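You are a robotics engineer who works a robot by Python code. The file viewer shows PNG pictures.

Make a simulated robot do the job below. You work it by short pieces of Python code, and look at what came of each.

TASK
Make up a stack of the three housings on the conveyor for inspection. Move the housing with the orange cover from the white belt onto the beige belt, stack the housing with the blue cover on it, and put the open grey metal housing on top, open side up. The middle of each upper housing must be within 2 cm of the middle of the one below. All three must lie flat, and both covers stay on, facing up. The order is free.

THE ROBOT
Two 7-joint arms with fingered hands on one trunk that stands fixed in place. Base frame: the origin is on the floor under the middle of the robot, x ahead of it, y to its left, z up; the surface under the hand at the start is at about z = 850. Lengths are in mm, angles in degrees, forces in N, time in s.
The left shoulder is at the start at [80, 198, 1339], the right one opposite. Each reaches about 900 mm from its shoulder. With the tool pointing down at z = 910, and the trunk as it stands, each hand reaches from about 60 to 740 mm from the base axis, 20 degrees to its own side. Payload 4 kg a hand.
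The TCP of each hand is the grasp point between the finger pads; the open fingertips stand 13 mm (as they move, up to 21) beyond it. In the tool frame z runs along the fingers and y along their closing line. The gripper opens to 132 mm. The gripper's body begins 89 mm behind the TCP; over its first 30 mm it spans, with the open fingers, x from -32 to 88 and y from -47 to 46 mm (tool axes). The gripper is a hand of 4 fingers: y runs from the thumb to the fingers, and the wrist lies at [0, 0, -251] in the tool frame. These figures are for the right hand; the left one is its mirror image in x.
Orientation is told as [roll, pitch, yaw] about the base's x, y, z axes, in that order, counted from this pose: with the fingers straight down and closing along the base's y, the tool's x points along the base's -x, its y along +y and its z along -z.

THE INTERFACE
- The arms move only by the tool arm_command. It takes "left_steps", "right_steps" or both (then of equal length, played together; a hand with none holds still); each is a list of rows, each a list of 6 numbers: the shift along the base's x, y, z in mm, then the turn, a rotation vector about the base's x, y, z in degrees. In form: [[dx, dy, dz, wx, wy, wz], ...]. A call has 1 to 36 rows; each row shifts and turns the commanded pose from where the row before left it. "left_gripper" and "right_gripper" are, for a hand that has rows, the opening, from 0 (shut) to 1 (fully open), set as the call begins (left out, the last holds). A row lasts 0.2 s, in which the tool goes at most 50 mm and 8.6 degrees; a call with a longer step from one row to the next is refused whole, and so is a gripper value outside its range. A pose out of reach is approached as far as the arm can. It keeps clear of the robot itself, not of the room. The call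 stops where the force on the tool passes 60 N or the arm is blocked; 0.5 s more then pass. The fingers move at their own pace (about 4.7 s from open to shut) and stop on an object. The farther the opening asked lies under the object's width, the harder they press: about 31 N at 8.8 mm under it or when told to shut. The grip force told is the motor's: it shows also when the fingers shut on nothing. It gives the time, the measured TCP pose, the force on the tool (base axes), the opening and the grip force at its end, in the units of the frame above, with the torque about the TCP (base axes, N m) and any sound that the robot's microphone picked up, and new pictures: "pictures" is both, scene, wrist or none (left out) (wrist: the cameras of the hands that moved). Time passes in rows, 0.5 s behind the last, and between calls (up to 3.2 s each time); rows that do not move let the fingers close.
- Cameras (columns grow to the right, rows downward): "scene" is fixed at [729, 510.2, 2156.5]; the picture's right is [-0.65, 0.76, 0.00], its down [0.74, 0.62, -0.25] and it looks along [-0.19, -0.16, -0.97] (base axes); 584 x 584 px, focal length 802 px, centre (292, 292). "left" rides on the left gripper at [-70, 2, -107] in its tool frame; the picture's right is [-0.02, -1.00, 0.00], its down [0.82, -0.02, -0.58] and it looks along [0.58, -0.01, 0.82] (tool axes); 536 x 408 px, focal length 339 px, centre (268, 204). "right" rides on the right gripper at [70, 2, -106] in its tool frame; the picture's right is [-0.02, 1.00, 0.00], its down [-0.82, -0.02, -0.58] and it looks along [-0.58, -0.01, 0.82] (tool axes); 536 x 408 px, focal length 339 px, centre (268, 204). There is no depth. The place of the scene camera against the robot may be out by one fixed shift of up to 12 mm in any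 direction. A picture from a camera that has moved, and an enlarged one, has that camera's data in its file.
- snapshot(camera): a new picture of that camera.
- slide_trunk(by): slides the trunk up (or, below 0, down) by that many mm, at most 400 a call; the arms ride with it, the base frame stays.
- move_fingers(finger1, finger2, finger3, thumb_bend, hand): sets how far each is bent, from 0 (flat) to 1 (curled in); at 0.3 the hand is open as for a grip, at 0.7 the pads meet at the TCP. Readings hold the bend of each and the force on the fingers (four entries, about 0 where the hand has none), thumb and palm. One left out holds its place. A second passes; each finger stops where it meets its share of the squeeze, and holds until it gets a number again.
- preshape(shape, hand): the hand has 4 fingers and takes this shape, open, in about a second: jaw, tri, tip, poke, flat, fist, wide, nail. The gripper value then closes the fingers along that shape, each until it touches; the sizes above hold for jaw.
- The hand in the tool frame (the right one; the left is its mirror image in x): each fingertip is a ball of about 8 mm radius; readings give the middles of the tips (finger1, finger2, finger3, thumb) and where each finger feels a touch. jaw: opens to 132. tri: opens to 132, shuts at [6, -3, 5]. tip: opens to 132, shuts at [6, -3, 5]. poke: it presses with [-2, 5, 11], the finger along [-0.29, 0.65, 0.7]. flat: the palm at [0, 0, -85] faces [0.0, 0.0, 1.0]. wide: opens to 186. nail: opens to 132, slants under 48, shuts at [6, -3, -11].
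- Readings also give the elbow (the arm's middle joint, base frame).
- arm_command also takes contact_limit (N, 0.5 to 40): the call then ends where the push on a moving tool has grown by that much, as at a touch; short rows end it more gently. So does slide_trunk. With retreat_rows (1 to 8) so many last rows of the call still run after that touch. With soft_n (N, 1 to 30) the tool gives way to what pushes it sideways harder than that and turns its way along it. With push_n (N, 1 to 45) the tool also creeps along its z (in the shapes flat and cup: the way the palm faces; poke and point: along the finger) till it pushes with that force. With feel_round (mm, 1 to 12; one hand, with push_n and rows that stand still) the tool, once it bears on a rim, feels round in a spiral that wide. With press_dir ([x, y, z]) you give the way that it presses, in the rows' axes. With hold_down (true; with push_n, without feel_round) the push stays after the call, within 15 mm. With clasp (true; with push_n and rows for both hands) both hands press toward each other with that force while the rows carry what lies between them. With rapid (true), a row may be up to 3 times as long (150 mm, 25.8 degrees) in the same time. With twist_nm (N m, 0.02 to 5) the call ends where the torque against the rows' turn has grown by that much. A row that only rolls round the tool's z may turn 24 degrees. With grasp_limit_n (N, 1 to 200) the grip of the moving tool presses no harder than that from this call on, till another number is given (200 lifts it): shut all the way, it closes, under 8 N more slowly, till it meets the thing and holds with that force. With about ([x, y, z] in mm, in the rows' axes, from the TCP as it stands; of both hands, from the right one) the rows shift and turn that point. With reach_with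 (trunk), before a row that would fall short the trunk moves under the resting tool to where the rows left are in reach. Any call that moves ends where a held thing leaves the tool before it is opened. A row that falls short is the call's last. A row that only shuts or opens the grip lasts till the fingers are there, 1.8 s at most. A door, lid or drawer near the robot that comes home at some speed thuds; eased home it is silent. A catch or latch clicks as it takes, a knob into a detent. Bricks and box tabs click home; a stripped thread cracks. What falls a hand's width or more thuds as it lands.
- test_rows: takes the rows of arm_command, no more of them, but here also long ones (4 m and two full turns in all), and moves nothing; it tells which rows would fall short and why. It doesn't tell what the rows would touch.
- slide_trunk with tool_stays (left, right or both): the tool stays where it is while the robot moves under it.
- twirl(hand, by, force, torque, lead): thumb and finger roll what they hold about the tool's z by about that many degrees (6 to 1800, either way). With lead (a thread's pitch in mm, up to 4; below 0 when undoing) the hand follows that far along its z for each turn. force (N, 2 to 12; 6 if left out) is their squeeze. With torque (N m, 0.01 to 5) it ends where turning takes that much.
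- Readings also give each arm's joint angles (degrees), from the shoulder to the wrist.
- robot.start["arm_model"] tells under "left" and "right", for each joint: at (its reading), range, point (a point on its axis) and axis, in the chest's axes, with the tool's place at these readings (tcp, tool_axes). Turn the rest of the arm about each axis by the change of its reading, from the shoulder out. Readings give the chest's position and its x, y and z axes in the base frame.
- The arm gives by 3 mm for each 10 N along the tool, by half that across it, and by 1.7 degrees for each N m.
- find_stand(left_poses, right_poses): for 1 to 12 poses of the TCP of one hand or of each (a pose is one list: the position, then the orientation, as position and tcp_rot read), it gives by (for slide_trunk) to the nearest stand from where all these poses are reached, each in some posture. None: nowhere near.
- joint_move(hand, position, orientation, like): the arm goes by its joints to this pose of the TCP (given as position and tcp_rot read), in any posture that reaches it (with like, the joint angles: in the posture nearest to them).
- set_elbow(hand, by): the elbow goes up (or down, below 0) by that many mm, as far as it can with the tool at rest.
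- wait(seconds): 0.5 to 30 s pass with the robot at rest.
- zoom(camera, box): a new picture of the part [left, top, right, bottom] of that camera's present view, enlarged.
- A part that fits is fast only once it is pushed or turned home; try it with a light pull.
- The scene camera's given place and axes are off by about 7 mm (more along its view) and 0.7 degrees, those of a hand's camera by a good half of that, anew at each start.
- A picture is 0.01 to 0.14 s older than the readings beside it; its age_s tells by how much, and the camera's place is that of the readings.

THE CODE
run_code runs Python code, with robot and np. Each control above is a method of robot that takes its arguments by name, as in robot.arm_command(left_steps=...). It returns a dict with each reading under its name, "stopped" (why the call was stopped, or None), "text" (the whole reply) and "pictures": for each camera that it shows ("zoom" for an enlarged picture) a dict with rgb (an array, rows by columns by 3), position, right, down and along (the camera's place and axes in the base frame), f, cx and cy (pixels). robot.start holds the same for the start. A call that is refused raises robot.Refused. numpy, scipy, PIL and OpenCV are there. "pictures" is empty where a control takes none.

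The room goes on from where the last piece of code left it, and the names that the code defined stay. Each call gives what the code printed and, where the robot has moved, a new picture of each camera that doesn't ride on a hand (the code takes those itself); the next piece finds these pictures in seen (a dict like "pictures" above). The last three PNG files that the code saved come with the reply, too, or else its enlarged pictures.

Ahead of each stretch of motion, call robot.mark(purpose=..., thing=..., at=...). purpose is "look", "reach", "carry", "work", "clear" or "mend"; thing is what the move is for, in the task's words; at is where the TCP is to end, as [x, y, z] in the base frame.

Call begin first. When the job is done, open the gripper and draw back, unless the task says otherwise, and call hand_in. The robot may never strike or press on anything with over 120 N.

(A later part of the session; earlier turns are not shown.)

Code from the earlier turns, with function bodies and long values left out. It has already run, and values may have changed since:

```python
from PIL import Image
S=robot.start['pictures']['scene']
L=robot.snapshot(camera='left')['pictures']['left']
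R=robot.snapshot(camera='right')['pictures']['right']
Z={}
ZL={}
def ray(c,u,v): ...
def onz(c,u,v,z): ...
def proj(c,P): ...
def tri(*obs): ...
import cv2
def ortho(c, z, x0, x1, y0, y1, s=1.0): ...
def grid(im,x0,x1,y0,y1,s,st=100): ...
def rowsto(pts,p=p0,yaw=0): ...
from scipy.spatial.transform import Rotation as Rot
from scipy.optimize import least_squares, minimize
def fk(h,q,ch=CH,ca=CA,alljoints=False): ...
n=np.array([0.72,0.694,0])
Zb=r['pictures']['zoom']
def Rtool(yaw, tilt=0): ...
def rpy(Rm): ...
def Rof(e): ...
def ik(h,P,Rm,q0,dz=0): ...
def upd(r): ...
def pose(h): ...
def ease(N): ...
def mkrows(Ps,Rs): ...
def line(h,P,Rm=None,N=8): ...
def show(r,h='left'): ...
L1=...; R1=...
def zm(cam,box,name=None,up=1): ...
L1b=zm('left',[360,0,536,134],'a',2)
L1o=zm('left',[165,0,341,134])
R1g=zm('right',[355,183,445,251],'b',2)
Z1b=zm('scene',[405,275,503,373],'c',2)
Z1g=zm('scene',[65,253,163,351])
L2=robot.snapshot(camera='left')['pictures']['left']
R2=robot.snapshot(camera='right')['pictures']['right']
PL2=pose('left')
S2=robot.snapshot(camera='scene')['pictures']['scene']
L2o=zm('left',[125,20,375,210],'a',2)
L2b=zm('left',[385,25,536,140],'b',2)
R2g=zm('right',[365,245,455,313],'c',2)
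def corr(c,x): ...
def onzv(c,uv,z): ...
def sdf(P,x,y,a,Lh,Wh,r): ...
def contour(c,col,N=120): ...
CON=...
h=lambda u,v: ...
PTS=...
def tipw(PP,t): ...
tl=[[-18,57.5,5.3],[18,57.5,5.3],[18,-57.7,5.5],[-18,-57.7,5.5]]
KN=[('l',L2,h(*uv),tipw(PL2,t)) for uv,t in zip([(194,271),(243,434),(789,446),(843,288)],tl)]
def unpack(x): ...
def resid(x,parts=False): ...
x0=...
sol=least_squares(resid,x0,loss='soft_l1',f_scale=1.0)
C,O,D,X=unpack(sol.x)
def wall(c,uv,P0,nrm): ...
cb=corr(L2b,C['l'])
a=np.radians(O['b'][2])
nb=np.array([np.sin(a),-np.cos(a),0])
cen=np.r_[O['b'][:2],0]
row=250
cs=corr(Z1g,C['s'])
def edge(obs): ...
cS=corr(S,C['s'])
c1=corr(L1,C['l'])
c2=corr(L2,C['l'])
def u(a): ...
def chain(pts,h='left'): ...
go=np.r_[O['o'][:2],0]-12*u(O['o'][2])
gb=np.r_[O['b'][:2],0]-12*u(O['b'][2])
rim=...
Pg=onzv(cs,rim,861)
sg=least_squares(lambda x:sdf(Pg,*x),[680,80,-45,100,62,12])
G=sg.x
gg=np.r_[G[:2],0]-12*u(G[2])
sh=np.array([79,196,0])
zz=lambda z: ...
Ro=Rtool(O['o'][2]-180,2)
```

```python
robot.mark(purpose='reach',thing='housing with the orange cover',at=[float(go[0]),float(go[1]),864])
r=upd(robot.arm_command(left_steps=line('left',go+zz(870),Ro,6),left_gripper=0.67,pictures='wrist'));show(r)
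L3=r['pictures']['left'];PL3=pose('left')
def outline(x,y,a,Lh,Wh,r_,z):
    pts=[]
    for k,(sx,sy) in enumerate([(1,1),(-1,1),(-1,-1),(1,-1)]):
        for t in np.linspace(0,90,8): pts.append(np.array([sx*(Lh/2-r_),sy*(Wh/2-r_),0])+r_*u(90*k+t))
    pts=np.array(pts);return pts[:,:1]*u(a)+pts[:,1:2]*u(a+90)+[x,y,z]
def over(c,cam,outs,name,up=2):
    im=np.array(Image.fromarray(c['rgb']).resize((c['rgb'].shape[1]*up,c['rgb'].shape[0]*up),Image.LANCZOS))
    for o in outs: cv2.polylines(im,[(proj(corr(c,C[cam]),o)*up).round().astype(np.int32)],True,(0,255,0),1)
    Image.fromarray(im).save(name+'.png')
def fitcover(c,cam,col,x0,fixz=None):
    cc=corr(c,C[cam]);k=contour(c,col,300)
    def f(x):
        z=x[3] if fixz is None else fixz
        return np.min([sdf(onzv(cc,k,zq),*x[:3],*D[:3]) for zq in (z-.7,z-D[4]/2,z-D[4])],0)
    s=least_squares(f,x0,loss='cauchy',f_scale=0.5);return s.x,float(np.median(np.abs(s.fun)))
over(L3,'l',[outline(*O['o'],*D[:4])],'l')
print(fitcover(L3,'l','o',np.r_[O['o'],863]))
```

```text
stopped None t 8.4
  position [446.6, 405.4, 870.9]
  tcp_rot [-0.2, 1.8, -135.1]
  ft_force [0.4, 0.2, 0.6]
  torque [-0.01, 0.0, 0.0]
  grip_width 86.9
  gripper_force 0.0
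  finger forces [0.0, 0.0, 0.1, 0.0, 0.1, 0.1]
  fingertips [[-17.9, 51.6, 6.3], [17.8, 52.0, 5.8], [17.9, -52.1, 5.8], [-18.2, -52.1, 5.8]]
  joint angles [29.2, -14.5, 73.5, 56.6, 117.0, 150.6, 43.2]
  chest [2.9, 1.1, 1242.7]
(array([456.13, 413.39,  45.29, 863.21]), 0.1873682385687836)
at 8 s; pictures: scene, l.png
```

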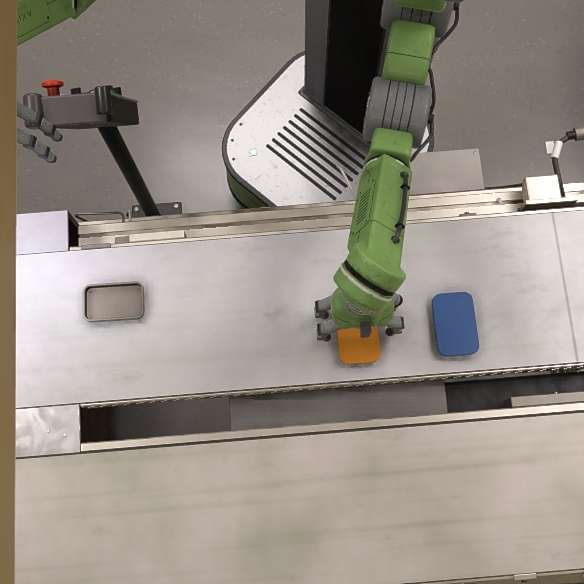

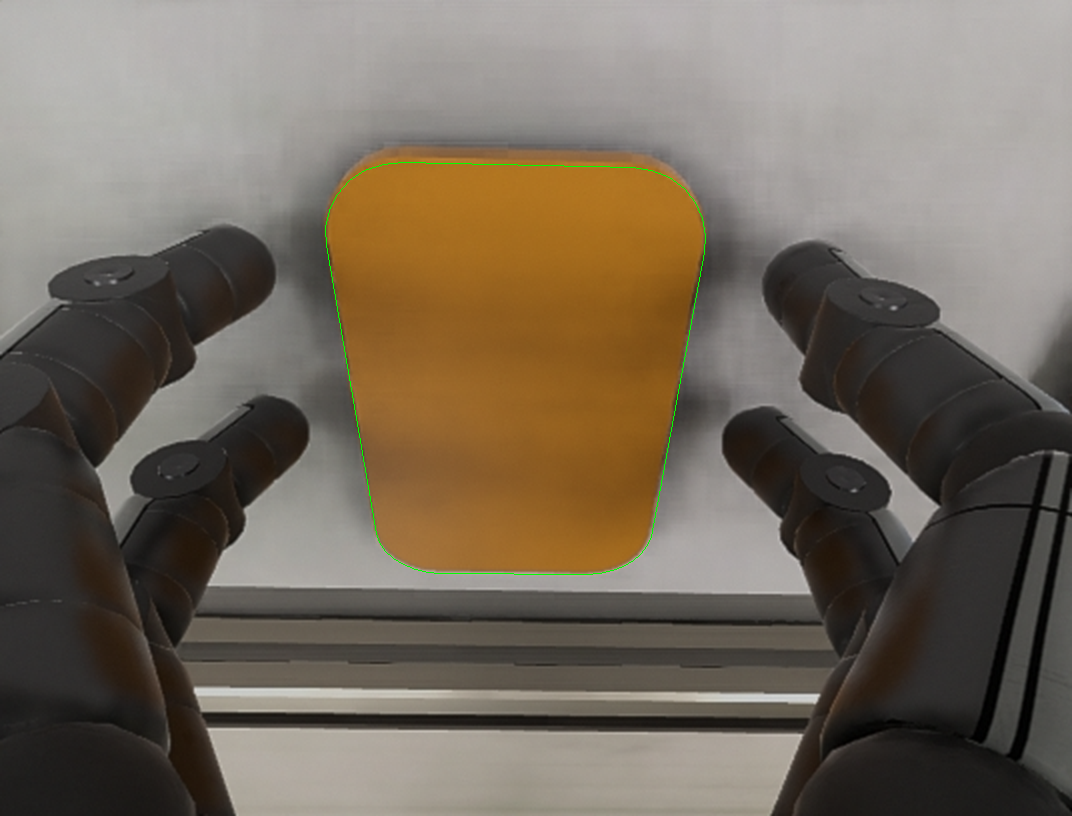

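```python
rows=[[0.4,-0.15,-2,0,0,0]]*2+[[0,0,-0.8,0,0,0]]*8
r=upd(robot.arm_command(left_steps=rows,contact_limit=2.5));show(r);print(r['text'][:600])
```

```text
stopped stopped in row 9 (left hand): the force on the tool changed by as much as was asked; the commanded pose now lies on the row's line, as far along as the tool got t 10.7
  position [447.2, 405.4, 865.5]
  tcp_rot [-0.1, 1.8, -135.1]
  ft_force [-0.9, 0.3, 0.3]
  torque [-0.04, 0.0, 0.0]
  grip_width 89.1
  gripper_force 0.2
  finger forces [0.2, 0.1, 0.1, 0.0, 0.1, 0.0]
  fingertips [[-17.9, 51.6, 6.3], [17.8, 52.0, 5.8], [17.9, -52.1, 5.8], [-18.2, -52.1, 5.8]]
  joint angles [29.2, -14.0, 71.7, 57.4, 118.0, 149.5, 44.2]
  chest [2.9, 1.0, 1242.7]
clock: 10.7
left_position: [447.2, 405.4, 865.5]
left_tcp_rot: [-0.1, 1.8, -135.1]
left_ft_force: [-0.9, 0.3, 0.3]
left_torque: [-0.04, 0.0, 0.0]
left_grip_width: 89.1
left_gripper_force: 0.2
left_shape: jaw
left_bend: [0.43, 0.43, 0.43, 0.43]
left_finger forces: [0.2, 0.1, 0.1, 0.0, 0.1, 0.0]
left_fingertips: [[-17.9, 51.6, 6.3], [17.8, 52.0, 5.8], [17.9, -52.1, 5.8], [-18.2, -52.1, 5.8]]
left_joint angles: [29.2, -14.0, 71.7, 57.4, 118.0, 149.5, 44.2]
left_elbow: [184.3, 257.5, 1020.5]
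right_position: [598.7, -190.0, 992.3]
right_tcp_rot: [0.1, 0.0, 29.9]
right_ft_force: [0.3, 0.2, -0.1]
rig
at 11 s; pictures: scene
```

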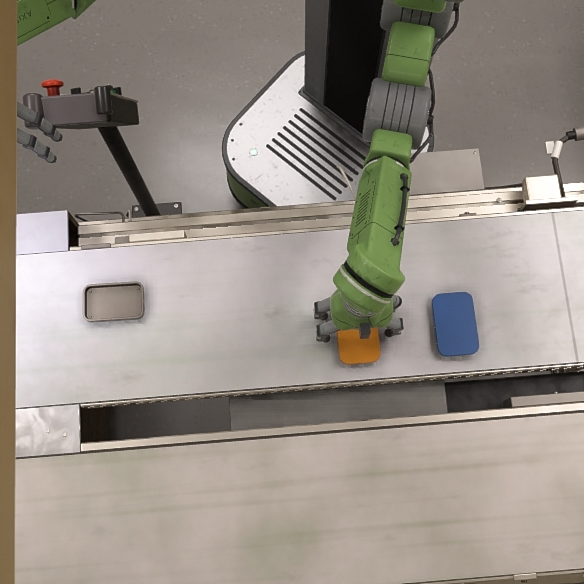

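```python
r=upd(robot.arm_command(left_steps=[[0]*6]*2,left_gripper=0.4,grasp_limit_n=15,pictures='wrist'));show(r);print([l for l in r['text'].split('\n') if 'touch' in l or 'sound' in l])
L4=r['pictures']['left'];PL4=pose('left')
f4=fitcover(L4,'l','o',np.r_[O['o'],863]);print(f4)
over(L4,'l',[outline(*O['o'],*D[:4])],'l')
```

```text
stopped None t 12.0
  position [447.1, 405.4, 865.4]
  tcp_rot [-0.1, 1.8, -135.0]
  ft_force [0.8, 0.1, -0.4]
  torque [0.0, 0.01, 0.02]
  grip_width 61.1
  gripper_force 15.7
  finger forces [13.1, 13.1, 13.0, 0.1, 12.7, 0.1]
  fingertips [[-18.2, 39.2, 4.9], [18.3, 38.2, 4.9], [18.4, -39.2, 4.4], [-17.4, -38.3, 5.3]]
  joint angles [29.2, -14.0, 71.7, 57.4, 118.0, 149.5, 44.3]
  chest [2.8, 1.1, 1242.7]
['left_touch: [[-19.2, 34.2, 4.9], [18.4, 34.0, 5.4], [17.9, -32.3, 4.7], [-18.6, -33.6, 3.8]]']
(array([457.36, 413.83,  45.32, 862.96]), 0.2035434557955913)
at 12 s; pictures: scene, l.png
```

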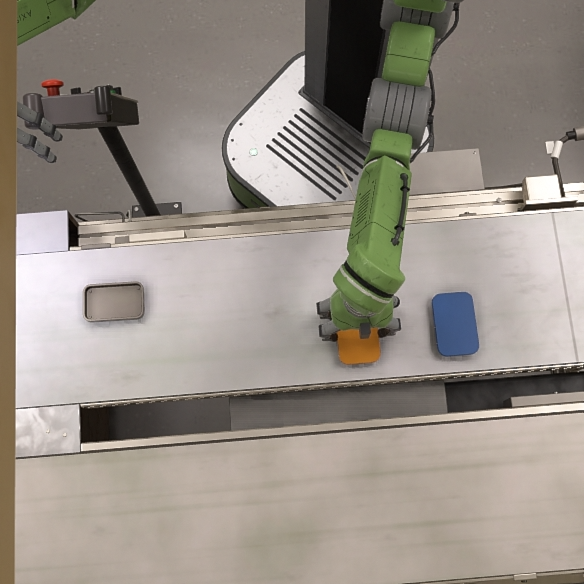

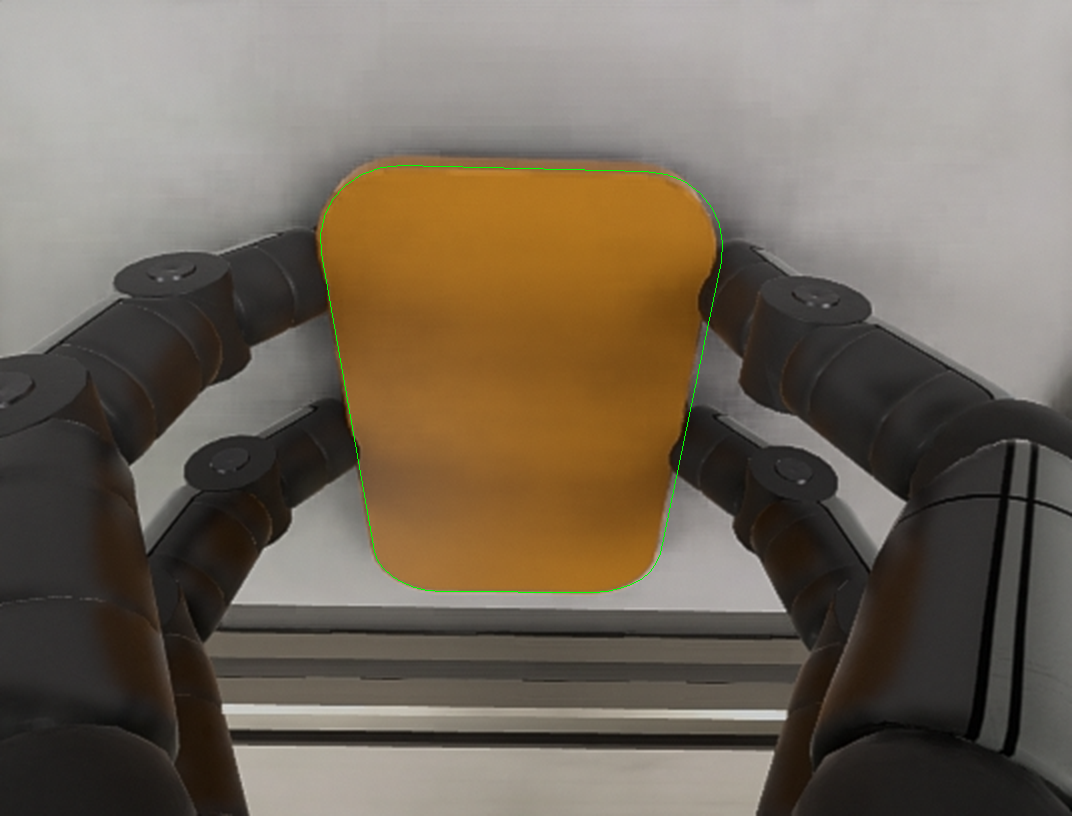

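```python
T=sh+n*(829-sh@n)
robot.mark(purpose='carry',thing='housing with the orange cover',at=[float(T[0]),float(T[1]),865])
rows=[[0,0,3,0,0,0],[0,0,7,0,0,0],[1,2,11,0,0,0],[3,7,9,0,0,0],[3,9,4,0,0,0]]
r=upd(robot.arm_command(left_steps=rows,pictures='wrist'));show(r);print([l for l in r['text'].split('\n') if 'touch' in l or 'sound' in l])
L5=r['pictures']['left'];PL5=pose('left')
f5=fitcover(L5,'l','o',np.r_[O['o'],897]+[7,18,0,0]);print(f5)
over(L5,'l',[outline(*O['o'],99,62,12,861)],'l')
```

```text
stopped None t 13.4
  position [454.9, 423.7, 899.4]
  tcp_rot [-0.1, 1.7, -134.9]
  ft_force [0.4, -0.5, -1.1]
  torque [-0.06, -0.01, -0.02]
  grip_width 61.1
  gripper_force 14.7
  finger forces [12.9, 13.0, 13.1, 0.0, 12.8, 0.0]
  fingertips [[-18.2, 39.2, 4.9], [18.3, 38.2, 4.9], [18.4, -39.2, 4.4], [-17.4, -38.3, 5.3]]
  joint angles [31.0, -10.5, 77.4, 49.2, 115.6, 152.3, 40.1]
  chest [3.5, 1.8, 1246.3]
['left_touch: [[-18.1, 34.0, 5.2], [17.6, 34.4, 4.5], [18.0, -32.9, 4.7], [-18.4, -32.4, 4.6]]']
(array([462.76, 433.22,  45.63, 896.73]), 0.17624675394949385)
at 13 s; pictures: scene, l.png
```

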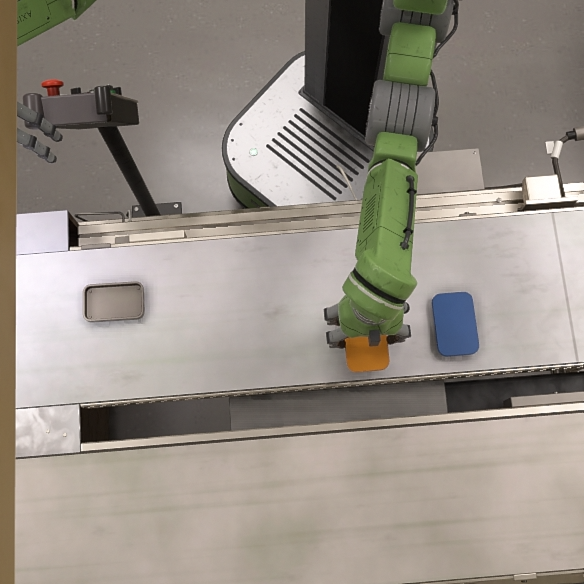

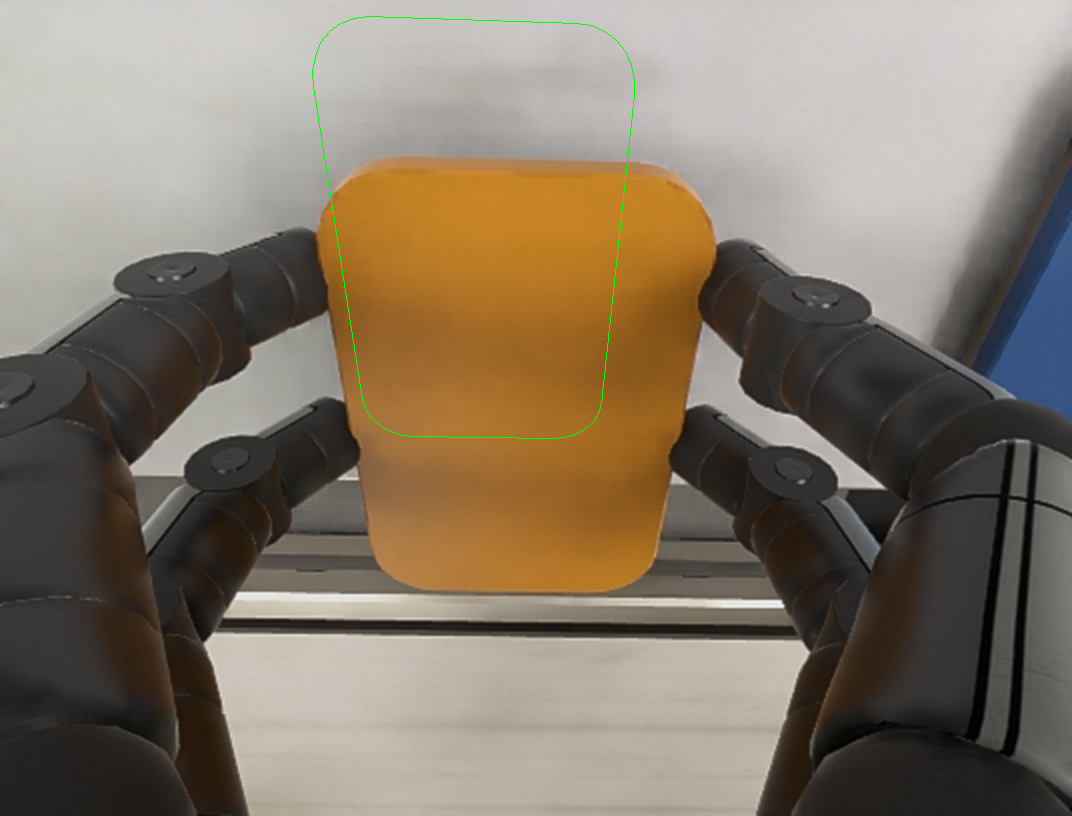

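```python
from math import comb
def bez(h,ctrl,Rm=None,N=12,rot=(0,1)):
    p,A=pose(h);Rm=A if Rm is None else Rm
    K=np.array([p]+[np.array(c,float) for c in ctrl]);d=len(K)-1;t=np.linspace(0,1,1001)
    B=sum(comb(d,i)*((1-t)**(d-i)*t**i)[:,None]*K[i] for i in range(d+1))
    sl=np.r_[0,np.cumsum(np.linalg.norm(np.diff(B,axis=0),axis=1))];s=ease(N)
    Ps=np.stack([np.interp(s*sl[-1],sl,B[:,j]) for j in range(3)],1)
    w=Rot.from_matrix(Rm@A.T).as_rotvec();k=np.clip((s-rot[0])/(rot[1]-rot[0]),0,1)
    return mkrows(list(Ps),[Rot.from_rotvec(w*q).as_matrix()@A for q in k])
def go_(rows,**kw):
    t=robot.test_rows(left_steps=rows)['text']
    if 'every row is in reach' not in t: raise RuntimeError(t)
    r=upd(robot.arm_command(left_steps=rows,**kw));show(r);print([l for l in r['text'].split('\n') if 'touch' in l or 'sound' in l]);return r
Rp=Rtool(-136,1.8)
rows=bez('left',[T+[-25,-55,905],T+[0,0,900],T+zz(872)],Rp,12)
print(pose('left')[0]+np.cumsum(np.array(rows)[:,:3],0))
r=go_(rows,pictures='wrist')
L6=r['pictures']['left'];f6=fitcover(L6,'l','o',np.r_[(T+12*n)[:2],44,870]);print(f6,f6[0][:2]@n[:2])
over(L6,'l',[],'l')
```

```text
[[456.62 428.49 899.57]
 [461.79 442.78 900.04]
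 [470.01 465.37 900.68]
 [478.75 489.11 901.18]
 [487.58 512.81 901.42]
 [496.51 536.48 901.3 ]
 [505.57 560.09 900.62]
 [514.77 583.6  899.01]
 [524.1  606.85 895.59]
 [532.8  627.81 888.03]
 [536.7  636.8  876.96]
 [536.99 637.45 872.  ]]
stopped None t 17.0
  position [536.3, 636.1, 872.2]
  tcp_rot [0.0, 2.1, -136.0]
  ft_force [0.0, 0.3, -0.1]
  torque [-0.01, 0.03, -0.02]
  grip_width 61.1
  gripper_force 15.4
  finger forces [12.8, 13.0, 13.1, 0.1, 12.7, 0.0]
  fingertips [[-18.2, 39.2, 4.9], [18.3, 38.2, 4.9], [18.4, -39.2, 4.4], [-17.4, -38.3, 5.3]]
  joint angles [44.0, 58.8, 11.8, 23.8, 143.4, 112.4, 53.2]
  chest [4.2, 1.5, 1247.4]
['left_touch: [[-18.3, 34.1, 4.5], [17.9, 33.6, 5.1], [18.1, -33.3, 4.2], [-17.4, -33.6, 3.7]]']
(array([545.12, 643.24,  44.29, 869.35]), 0.17476269532010313) 838.8943965932965
at 17 s; pictures: scene, l.png
```

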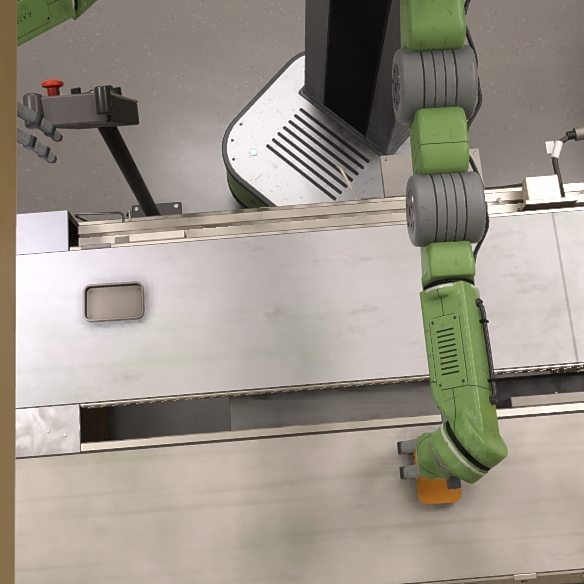

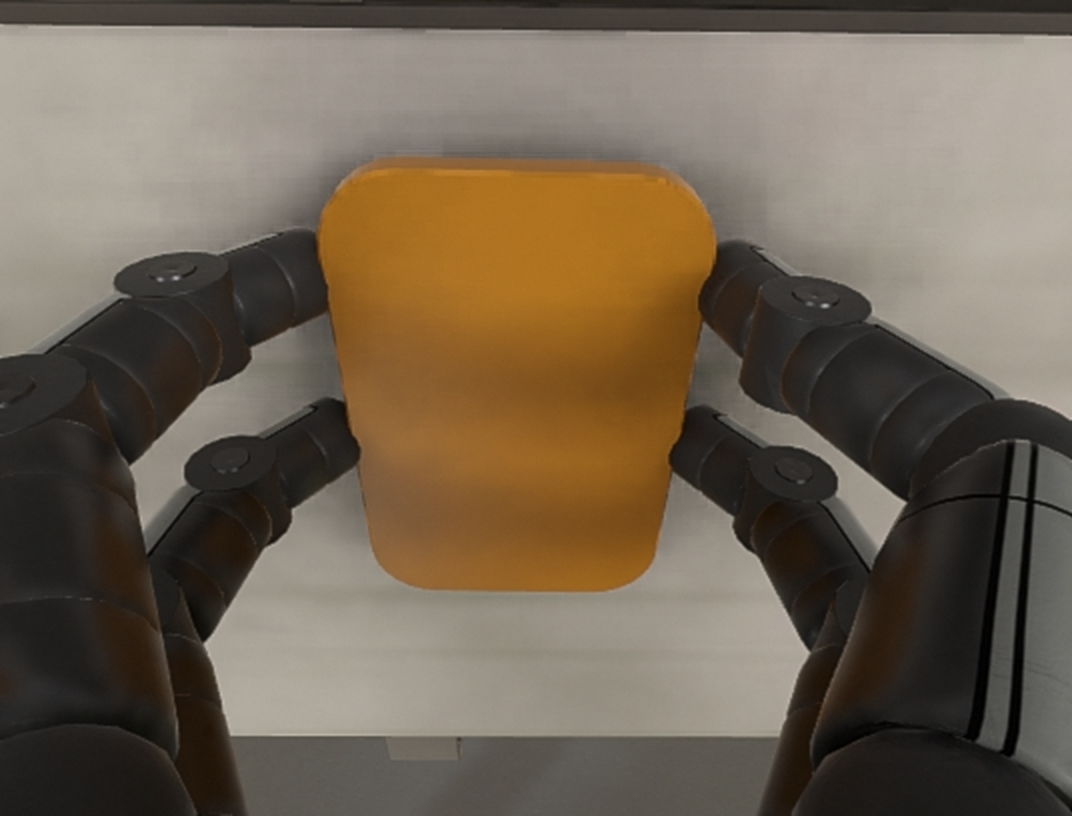

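```python
print(onz(corr(L6,C['l']),268,15.5,850)@n)
rows=[[0.5,0.6,-2,0,0,0]]*2+[[0,0,-0.9,0,0,0]]*8
r=go_(rows,contact_limit=3,pictures='wrist')
L7=r['pictures']['left'];f7=fitcover(L7,'l','o',f6[0]-[0,0,0,6]);print(f7,f7[0][:2]@n[:2])
```

```text
770.1850780024171
stopped stopped in row 10 (left hand): the force on the tool changed by as much as was asked; the commanded pose now lies on the row's line, as far along as the tool got t 19.6
  position [537.4, 638.0, 863.4]
  tcp_rot [0.1, 2.1, -136.1]
  ft_force [0.3, 1.1, -0.2]
  torque [-0.02, 0.0, -0.01]
  grip_width 61.1
  gripper_force 15.3
  finger forces [13.6, 13.1, 13.4, 0.1, 13.1, 0.1]
  fingertips [[-18.2, 39.2, 4.9], [18.3, 38.2, 4.9], [18.4, -39.2, 4.4], [-17.4, -38.3, 5.3]]
  joint angles [44.1, 60.6, 9.0, 23.1, 144.6, 110.1, 54.3]
  chest [4.2, 1.6, 1247.4]
['left_touch: [[-19.4, 33.8, 5.5], [18.1, 33.9, 5.0], [18.2, -34.3, 4.5], [-17.4, -33.1, 4.0]]']
(array([547.15, 646.2 ,  44.21, 862.97]), 0.16536811428455067) 842.410447748675
at 20 s; pictures: scene
```

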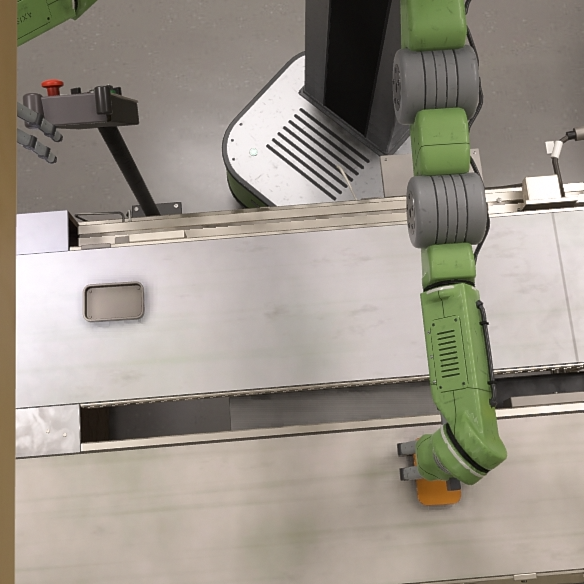

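```python
p,_=pose('left')
robot.mark(purpose='clear',thing='housing with the orange cover',at=[float(p[0]),float(p[1]),float(p[2])])
r=go_([[0]*6],left_gripper=0.68,pictures='wrist')
L8=r['pictures']['left'];f8=fitcover(L8,'l','o',f7[0]);print(f8);over(L8,'l',[],'a')
assert r['left_grip_width']>82
p,_=pose('left')
robot.mark(purpose='reach',thing='housing with the blue cover',at=[float(gb[0]),float(gb[1]),865])
Rb=Rtool(O['b'][2]-180,1.8)
rows=bez('left',[p+zz(40),p+zz(65),gb+zz(925),gb+zz(905),gb+zz(870)],Rb,15)
print(p+np.cumsum(np.array(rows)[:,:3],0))
r=go_(rows,pictures='wrist')
L9=r['pictures']['left'];f9=fitcover(L9,'l','b',np.r_[O['b'],863]);print(f9)
over(L9,'l',[outline(*O['b'],*D[:4])],'l')
Zo2=zm('scene',[390,425,488,523],'c',1.5);print(fitcover(Zo2,'s','o',f7[0],863.2))
```

```text
stopped None t 21.2
  position [537.0, 637.2, 864.4]
  tcp_rot [0.1, 2.1, -136.1]
  ft_force [-0.5, -0.3, 0.0]
  torque [0.01, -0.01, -0.02]
  grip_width 91.0
  gripper_force 0.1
  finger forces [0.3, 0.1, 0.0, 0.1, 0.1, 0.0]
  fingertips [[-17.9, 54.2, 5.0], [18.1, 52.2, 6.7], [18.0, -52.1, 6.0], [-17.7, -53.1, 4.9]]
  joint angles [44.1, 60.1, 9.4, 23.4, 144.5, 110.3, 54.2]
  chest [4.0, 1.2, 1247.5]
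[]
(array([546.13, 645.53,  44.21, 862.53]), 0.14450036351574802)
[[536.97 637.19 868.99]
 [535.33 636.22 882.52]
 [523.55 629.3  898.77]
 [505.47 618.69 907.54]
 [486.26 607.41 912.33]
 [466.73 595.95 915.  ]
 [447.1  584.42 916.24]
 [427.44 572.88 916.32]
 [407.8  561.35 915.28]
 [388.24 549.87 912.96]
 [368.9  538.51 908.91]
 [350.28 527.58 901.7 ]
 [336.45 519.46 887.77]
 [334.06 518.06 874.53]
 [334.02 518.04 870.  ]]
stopped None t 25.4
  position [335.7, 516.9, 868.4]
  tcp_rot [0.1, 1.8, -134.6]
  ft_force [-0.1, -0.1, -0.3]
  torque [-0.02, -0.01, -0.01]
  grip_width 89.8
  gripper_force 0.1
  finger forces [0.0, 0.1, 0.1, 0.0, 0.1, 0.0]
  fingertips [[-17.9, 52.9, 5.6], [18.1, 52.2, 6.7], [18.0, -52.1, 6.0], [-17.7, -53.1, 4.9]]
  joint angles [51.9, -18.3, 75.3, 57.6, 119.8, 148.5, 23.1]
  chest [2.8, 1.5, 1246.8]
[]
(array([343.73, 526.02,  45.25, 862.75]), 0.13788837174773683)
(array([546.39, 647.31,  43.94, 862.97]), 0.13739173851999098)
at 25 s; pictures: scene, a.png, l.png, c.png
```

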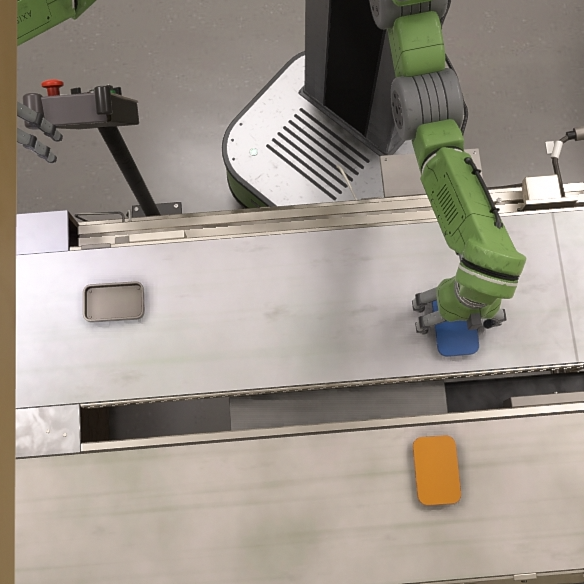

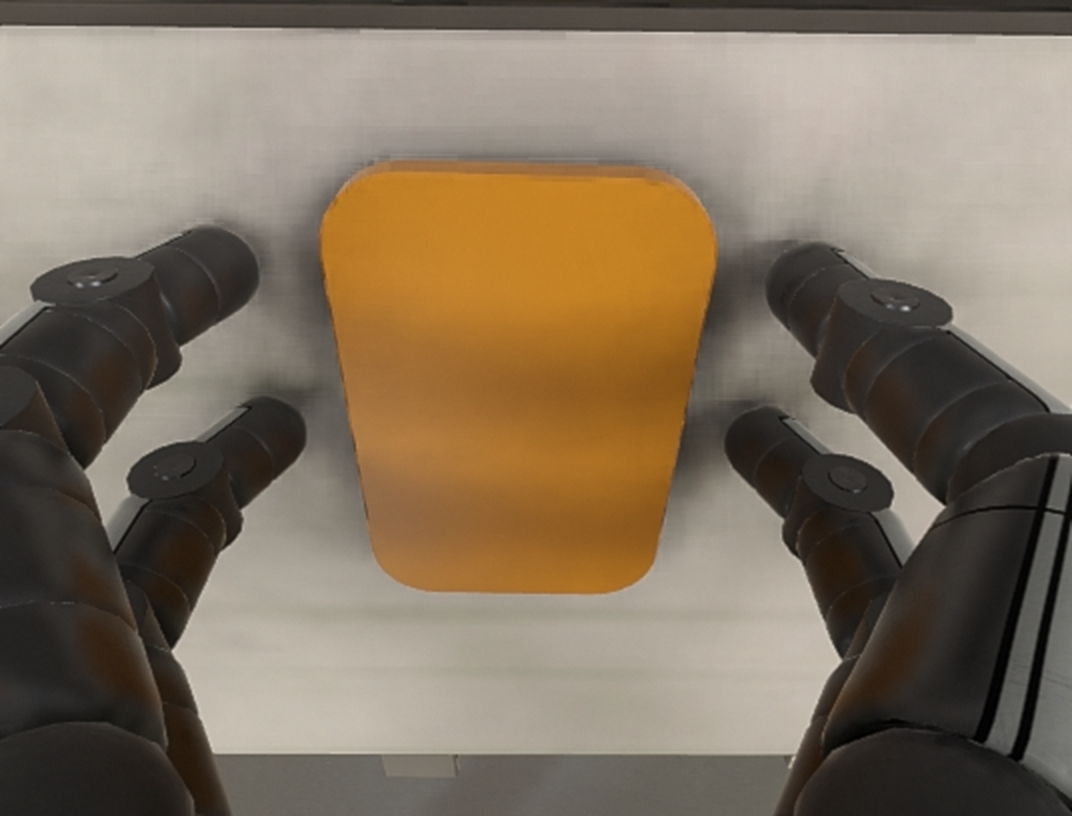

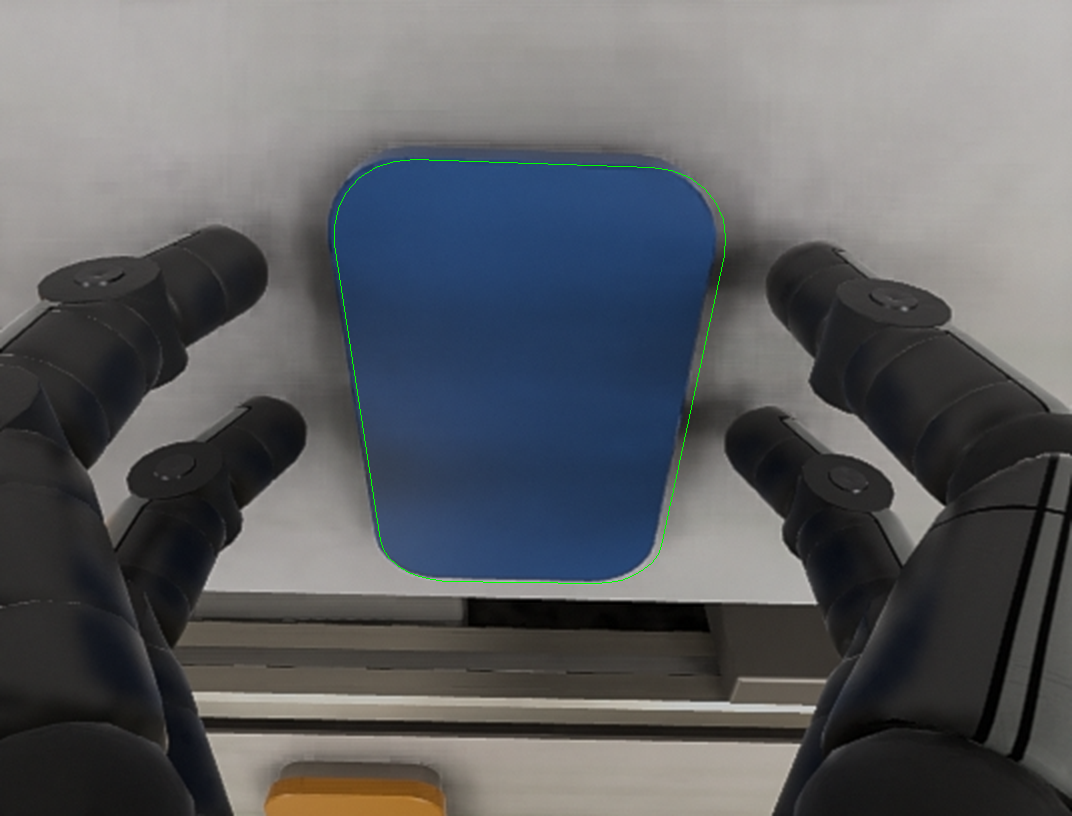

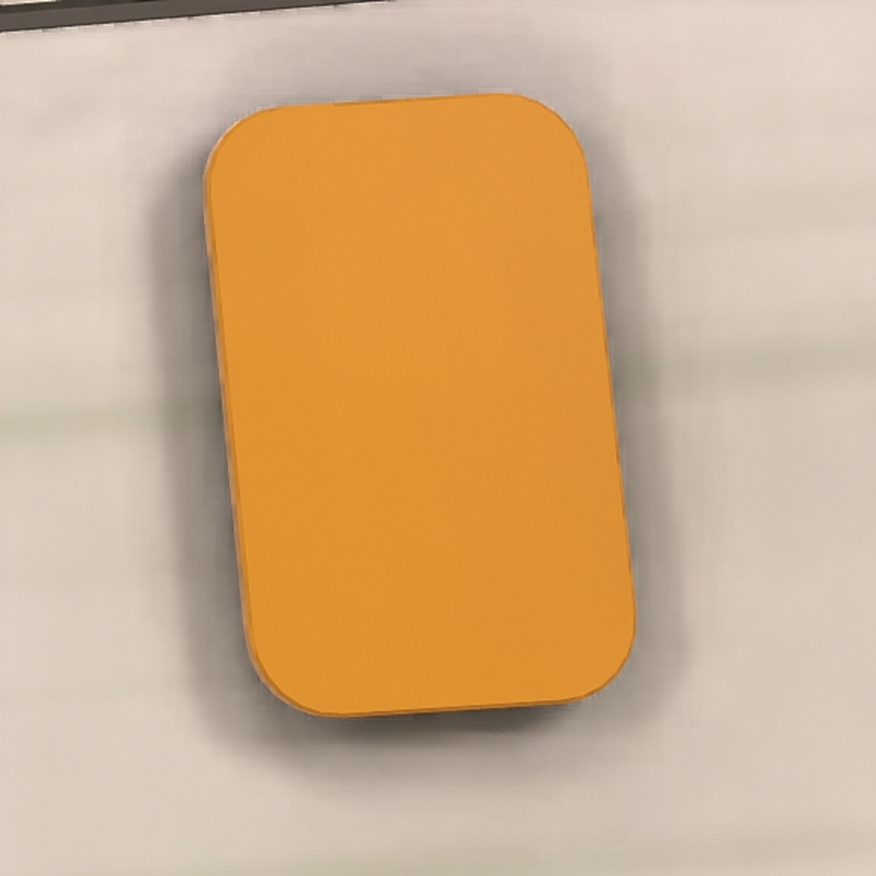

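```python
r=go_([[-0.3,0.4,-1.5,0,0,0]]+[[0,0,-0.8,0,0,0]]*3,contact_limit=2.5)
r=go_([[0]*6]*2,left_gripper=0.4,grasp_limit_n=15,pictures='wrist')
L10=r['pictures']['left'];PL10=pose('left');f10=fitcover(L10,'l','b',f9[0]);print(f10,f10[0][:2]-PL10[0][:2])
over(L10,'l',[],'l')
zm('left',[120,340,240,408],'a',2);
```

```text
stopped None t 26.6
  position [335.5, 518.8, 864.8]
  tcp_rot [0.1, 1.8, -134.6]
  ft_force [0.8, -0.4, 0.2]
  torque [0.02, 0.01, 0.0]
  grip_width 89.8
  gripper_force 0.1
  finger forces [0.0, 0.1, 0.0, 0.0, 0.1, 0.0]
  fingertips [[-17.9, 52.9, 5.6], [18.1, 52.2, 6.7], [18.0, -52.1, 6.0], [-17.7, -53.1, 4.9]]
  joint angles [52.0, -17.9, 74.2, 58.0, 120.4, 147.7, 23.6]
  chest [2.9, 1.6, 1246.8]
[]
stopped None t 27.9
  position [335.6, 518.6, 864.7]
  tcp_rot [0.1, 1.8, -134.6]
  ft_force [-0.5, 0.7, 0.4]
  torque [-0.01, 0.03, 0.0]
  grip_width 61.3
  gripper_force 14.5
  finger forces [12.9, 12.7, 13.1, 0.0, 12.1, 0.0]
  fingertips [[-17.5, 38.1, 4.8], [17.3, 38.2, 4.9], [17.9, -39.1, 5.1], [-18.1, -39.2, 4.8]]
  joint angles [52.0, -17.9, 74.3, 58.0, 120.4, 147.7, 23.6]
  chest [2.9, 1.6, 1246.8]
['left_touch: [[-17.9, 32.4, 5.3], [18.4, 33.4, 5.3], [17.8, -33.0, 5.0], [-18.2, -34.6, 5.0]]']
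(array([342.65, 526.34,  44.99, 863.08]), 0.17090495358300917) [7.05 7.74]
at 28 s; pictures: scene, l.png, a.png
```

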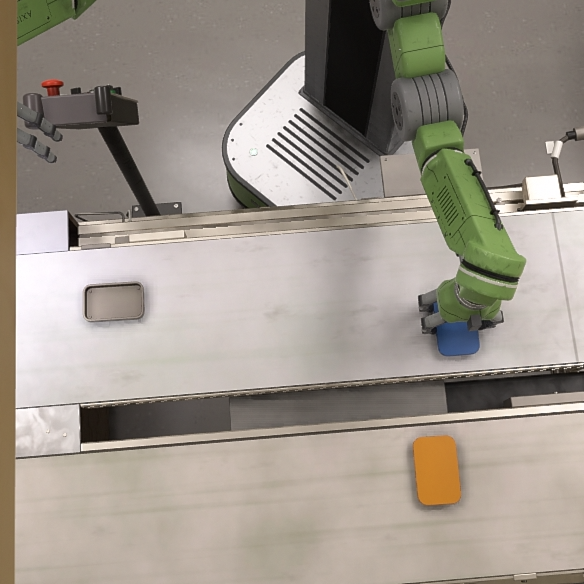

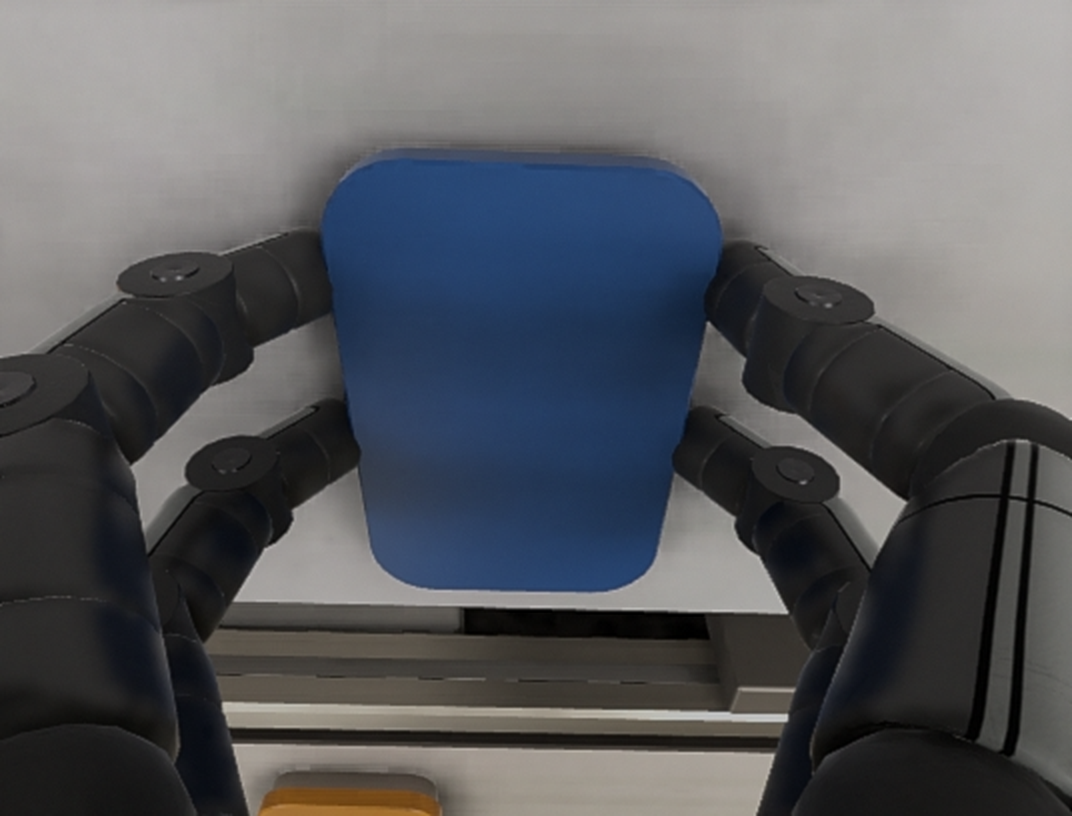

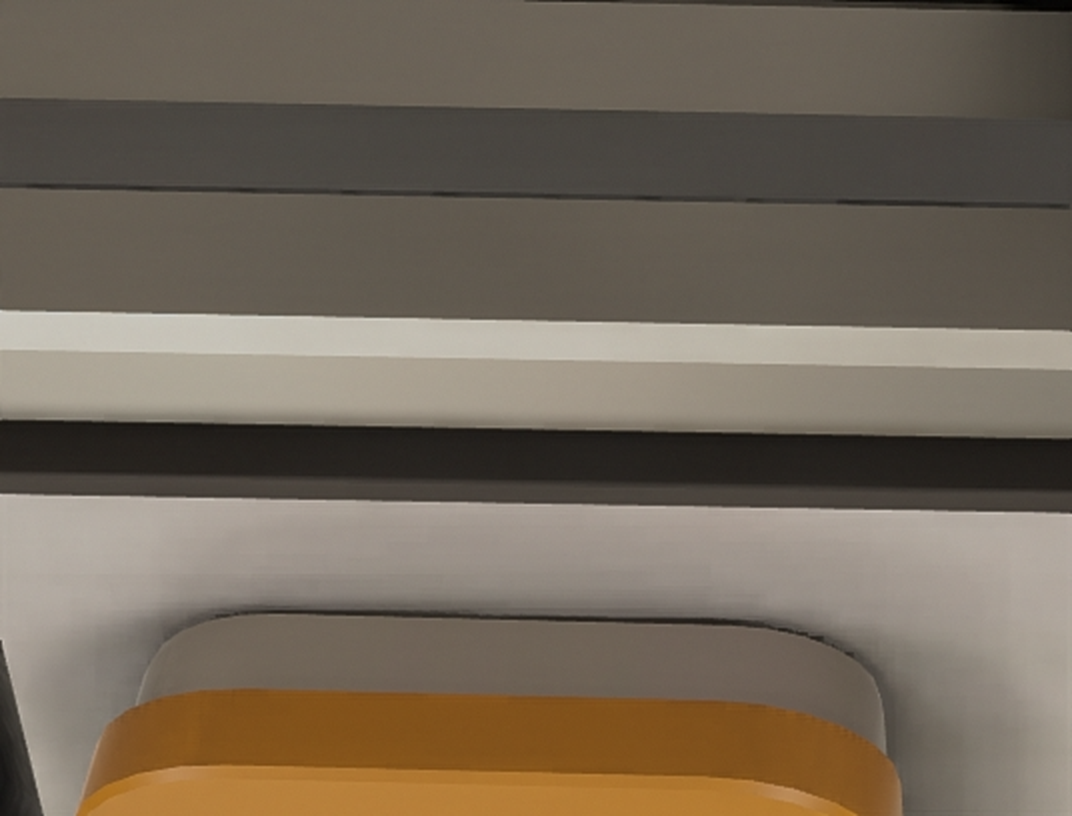

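```python
SC=np.array([546.4,646.2,0]);Tb=SC-11*u(44.1)
robot.mark(purpose='carry',thing='housing with the blue cover',at=[float(Tb[0]),float(Tb[1]),879])
p,_=pose('left')
rows=bez('left',[p+zz(35),p+zz(60),Tb+zz(930),Tb+zz(910),Tb+zz(886)],Rtool(-135.7,1.7),16)
r=go_(rows,pictures='wrist')
L11=r['pictures']['left'];f11=fitcover(L11,'l','b',np.r_[SC[:2],44,884]);print(f11)
over(L11,'l',[outline(*SC[:2],44.1,*D[:4])],'l')
```

```text
stopped None t 32.1
  position [537.6, 639.7, 886.2]
  tcp_rot [0.1, 1.6, -135.6]
  ft_force [0.1, 0.5, -1.0]
  torque [0.01, 0.01, 0.02]
  grip_width 61.3
  gripper_force 14.4
  finger forces [12.4, 12.7, 13.1, 0.0, 12.1, 0.0]
  fingertips [[-17.5, 38.1, 4.8], [17.3, 38.2, 4.9], [17.9, -39.1, 5.1], [-18.1, -39.2, 4.8]]
  joint angles [44.2, 61.8, 10.2, 22.1, 143.2, 112.8, 53.3]
  chest [4.9, 2.5, 1250.9]
['left_touch: [[-18.7, 33.1, 5.5], [18.7, 32.4, 4.9], [18.8, -34.3, 5.3], [-17.7, -33.7, 5.3]]']
(array([545.54, 647.58,  43.97, 883.43]), 0.18456602713729886)
at 32 s; pictures: scene, l.png
```

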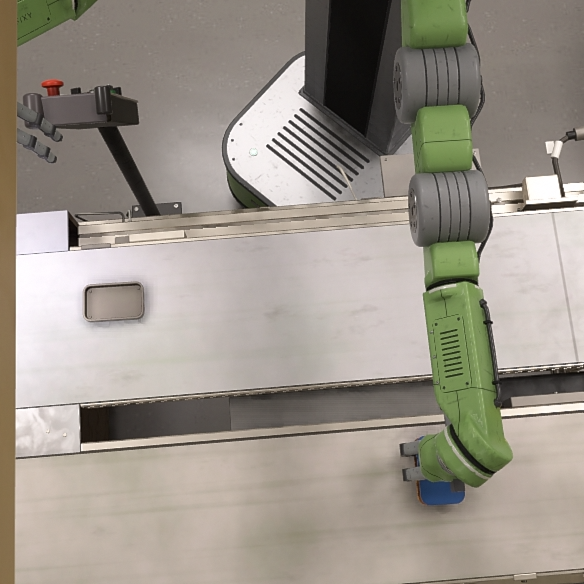

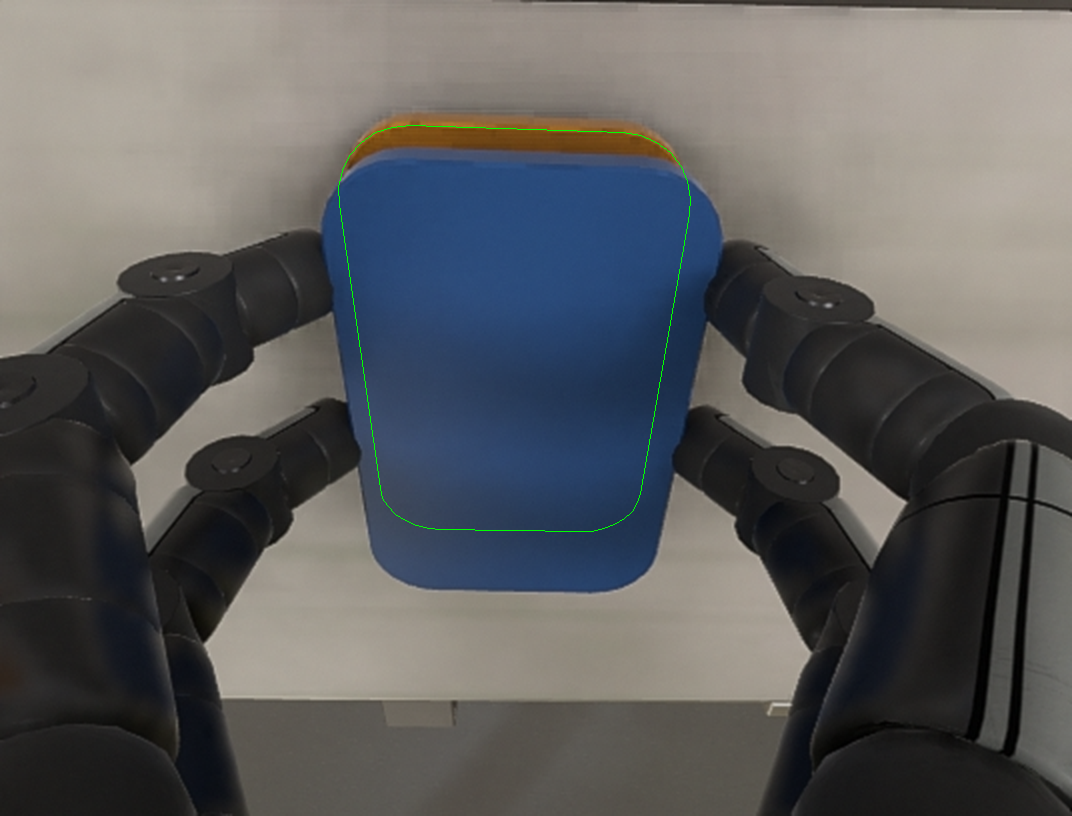

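```python
rows=[[0.4,-0.6,-2,0,0,0]]*2+[[0,0,-0.9,0,0,0]]*9
r=go_(rows,contact_limit=3,pictures='wrist')
L12=r['pictures']['left'];f12=fitcover(L12,'l','b',f11[0]-[0,0,0,6]);print(f12)
over(L12,'l',[outline(*SC[:2],44.1,*D[:4])],'l')
```

```text
stopped stopped in row 11 (left hand): the force on the tool changed by as much as was asked; the commanded pose now lies on the row's line, as far along as the tool got t 34.7
  position [538.8, 639.2, 877.9]
  tcp_rot [-0.1, 1.5, -135.6]
  ft_force [-0.4, -0.1, -0.3]
  torque [0.01, 0.01, 0.01]
  grip_width 61.3
  gripper_force 15.1
  finger forces [12.8, 13.1, 13.4, 0.0, 12.5, 0.1]
  fingertips [[-17.5, 38.1, 4.8], [17.3, 38.2, 4.9], [17.9, -39.1, 5.1], [-18.1, -39.2, 4.8]]
  joint angles [44.1, 62.8, 8.0, 21.9, 144.1, 110.9, 54.4]
  chest [4.9, 2.3, 1250.9]
['left_touch: [[-18.0, 32.2, 5.0], [17.6, 33.3, 4.6], [18.5, -33.5, 4.8], [-18.2, -34.2, 4.6]]']
(array([545.64, 646.35,  44.17, 876.49]), 0.18346565071777654)
at 35 s; pictures: scene, l.png
```

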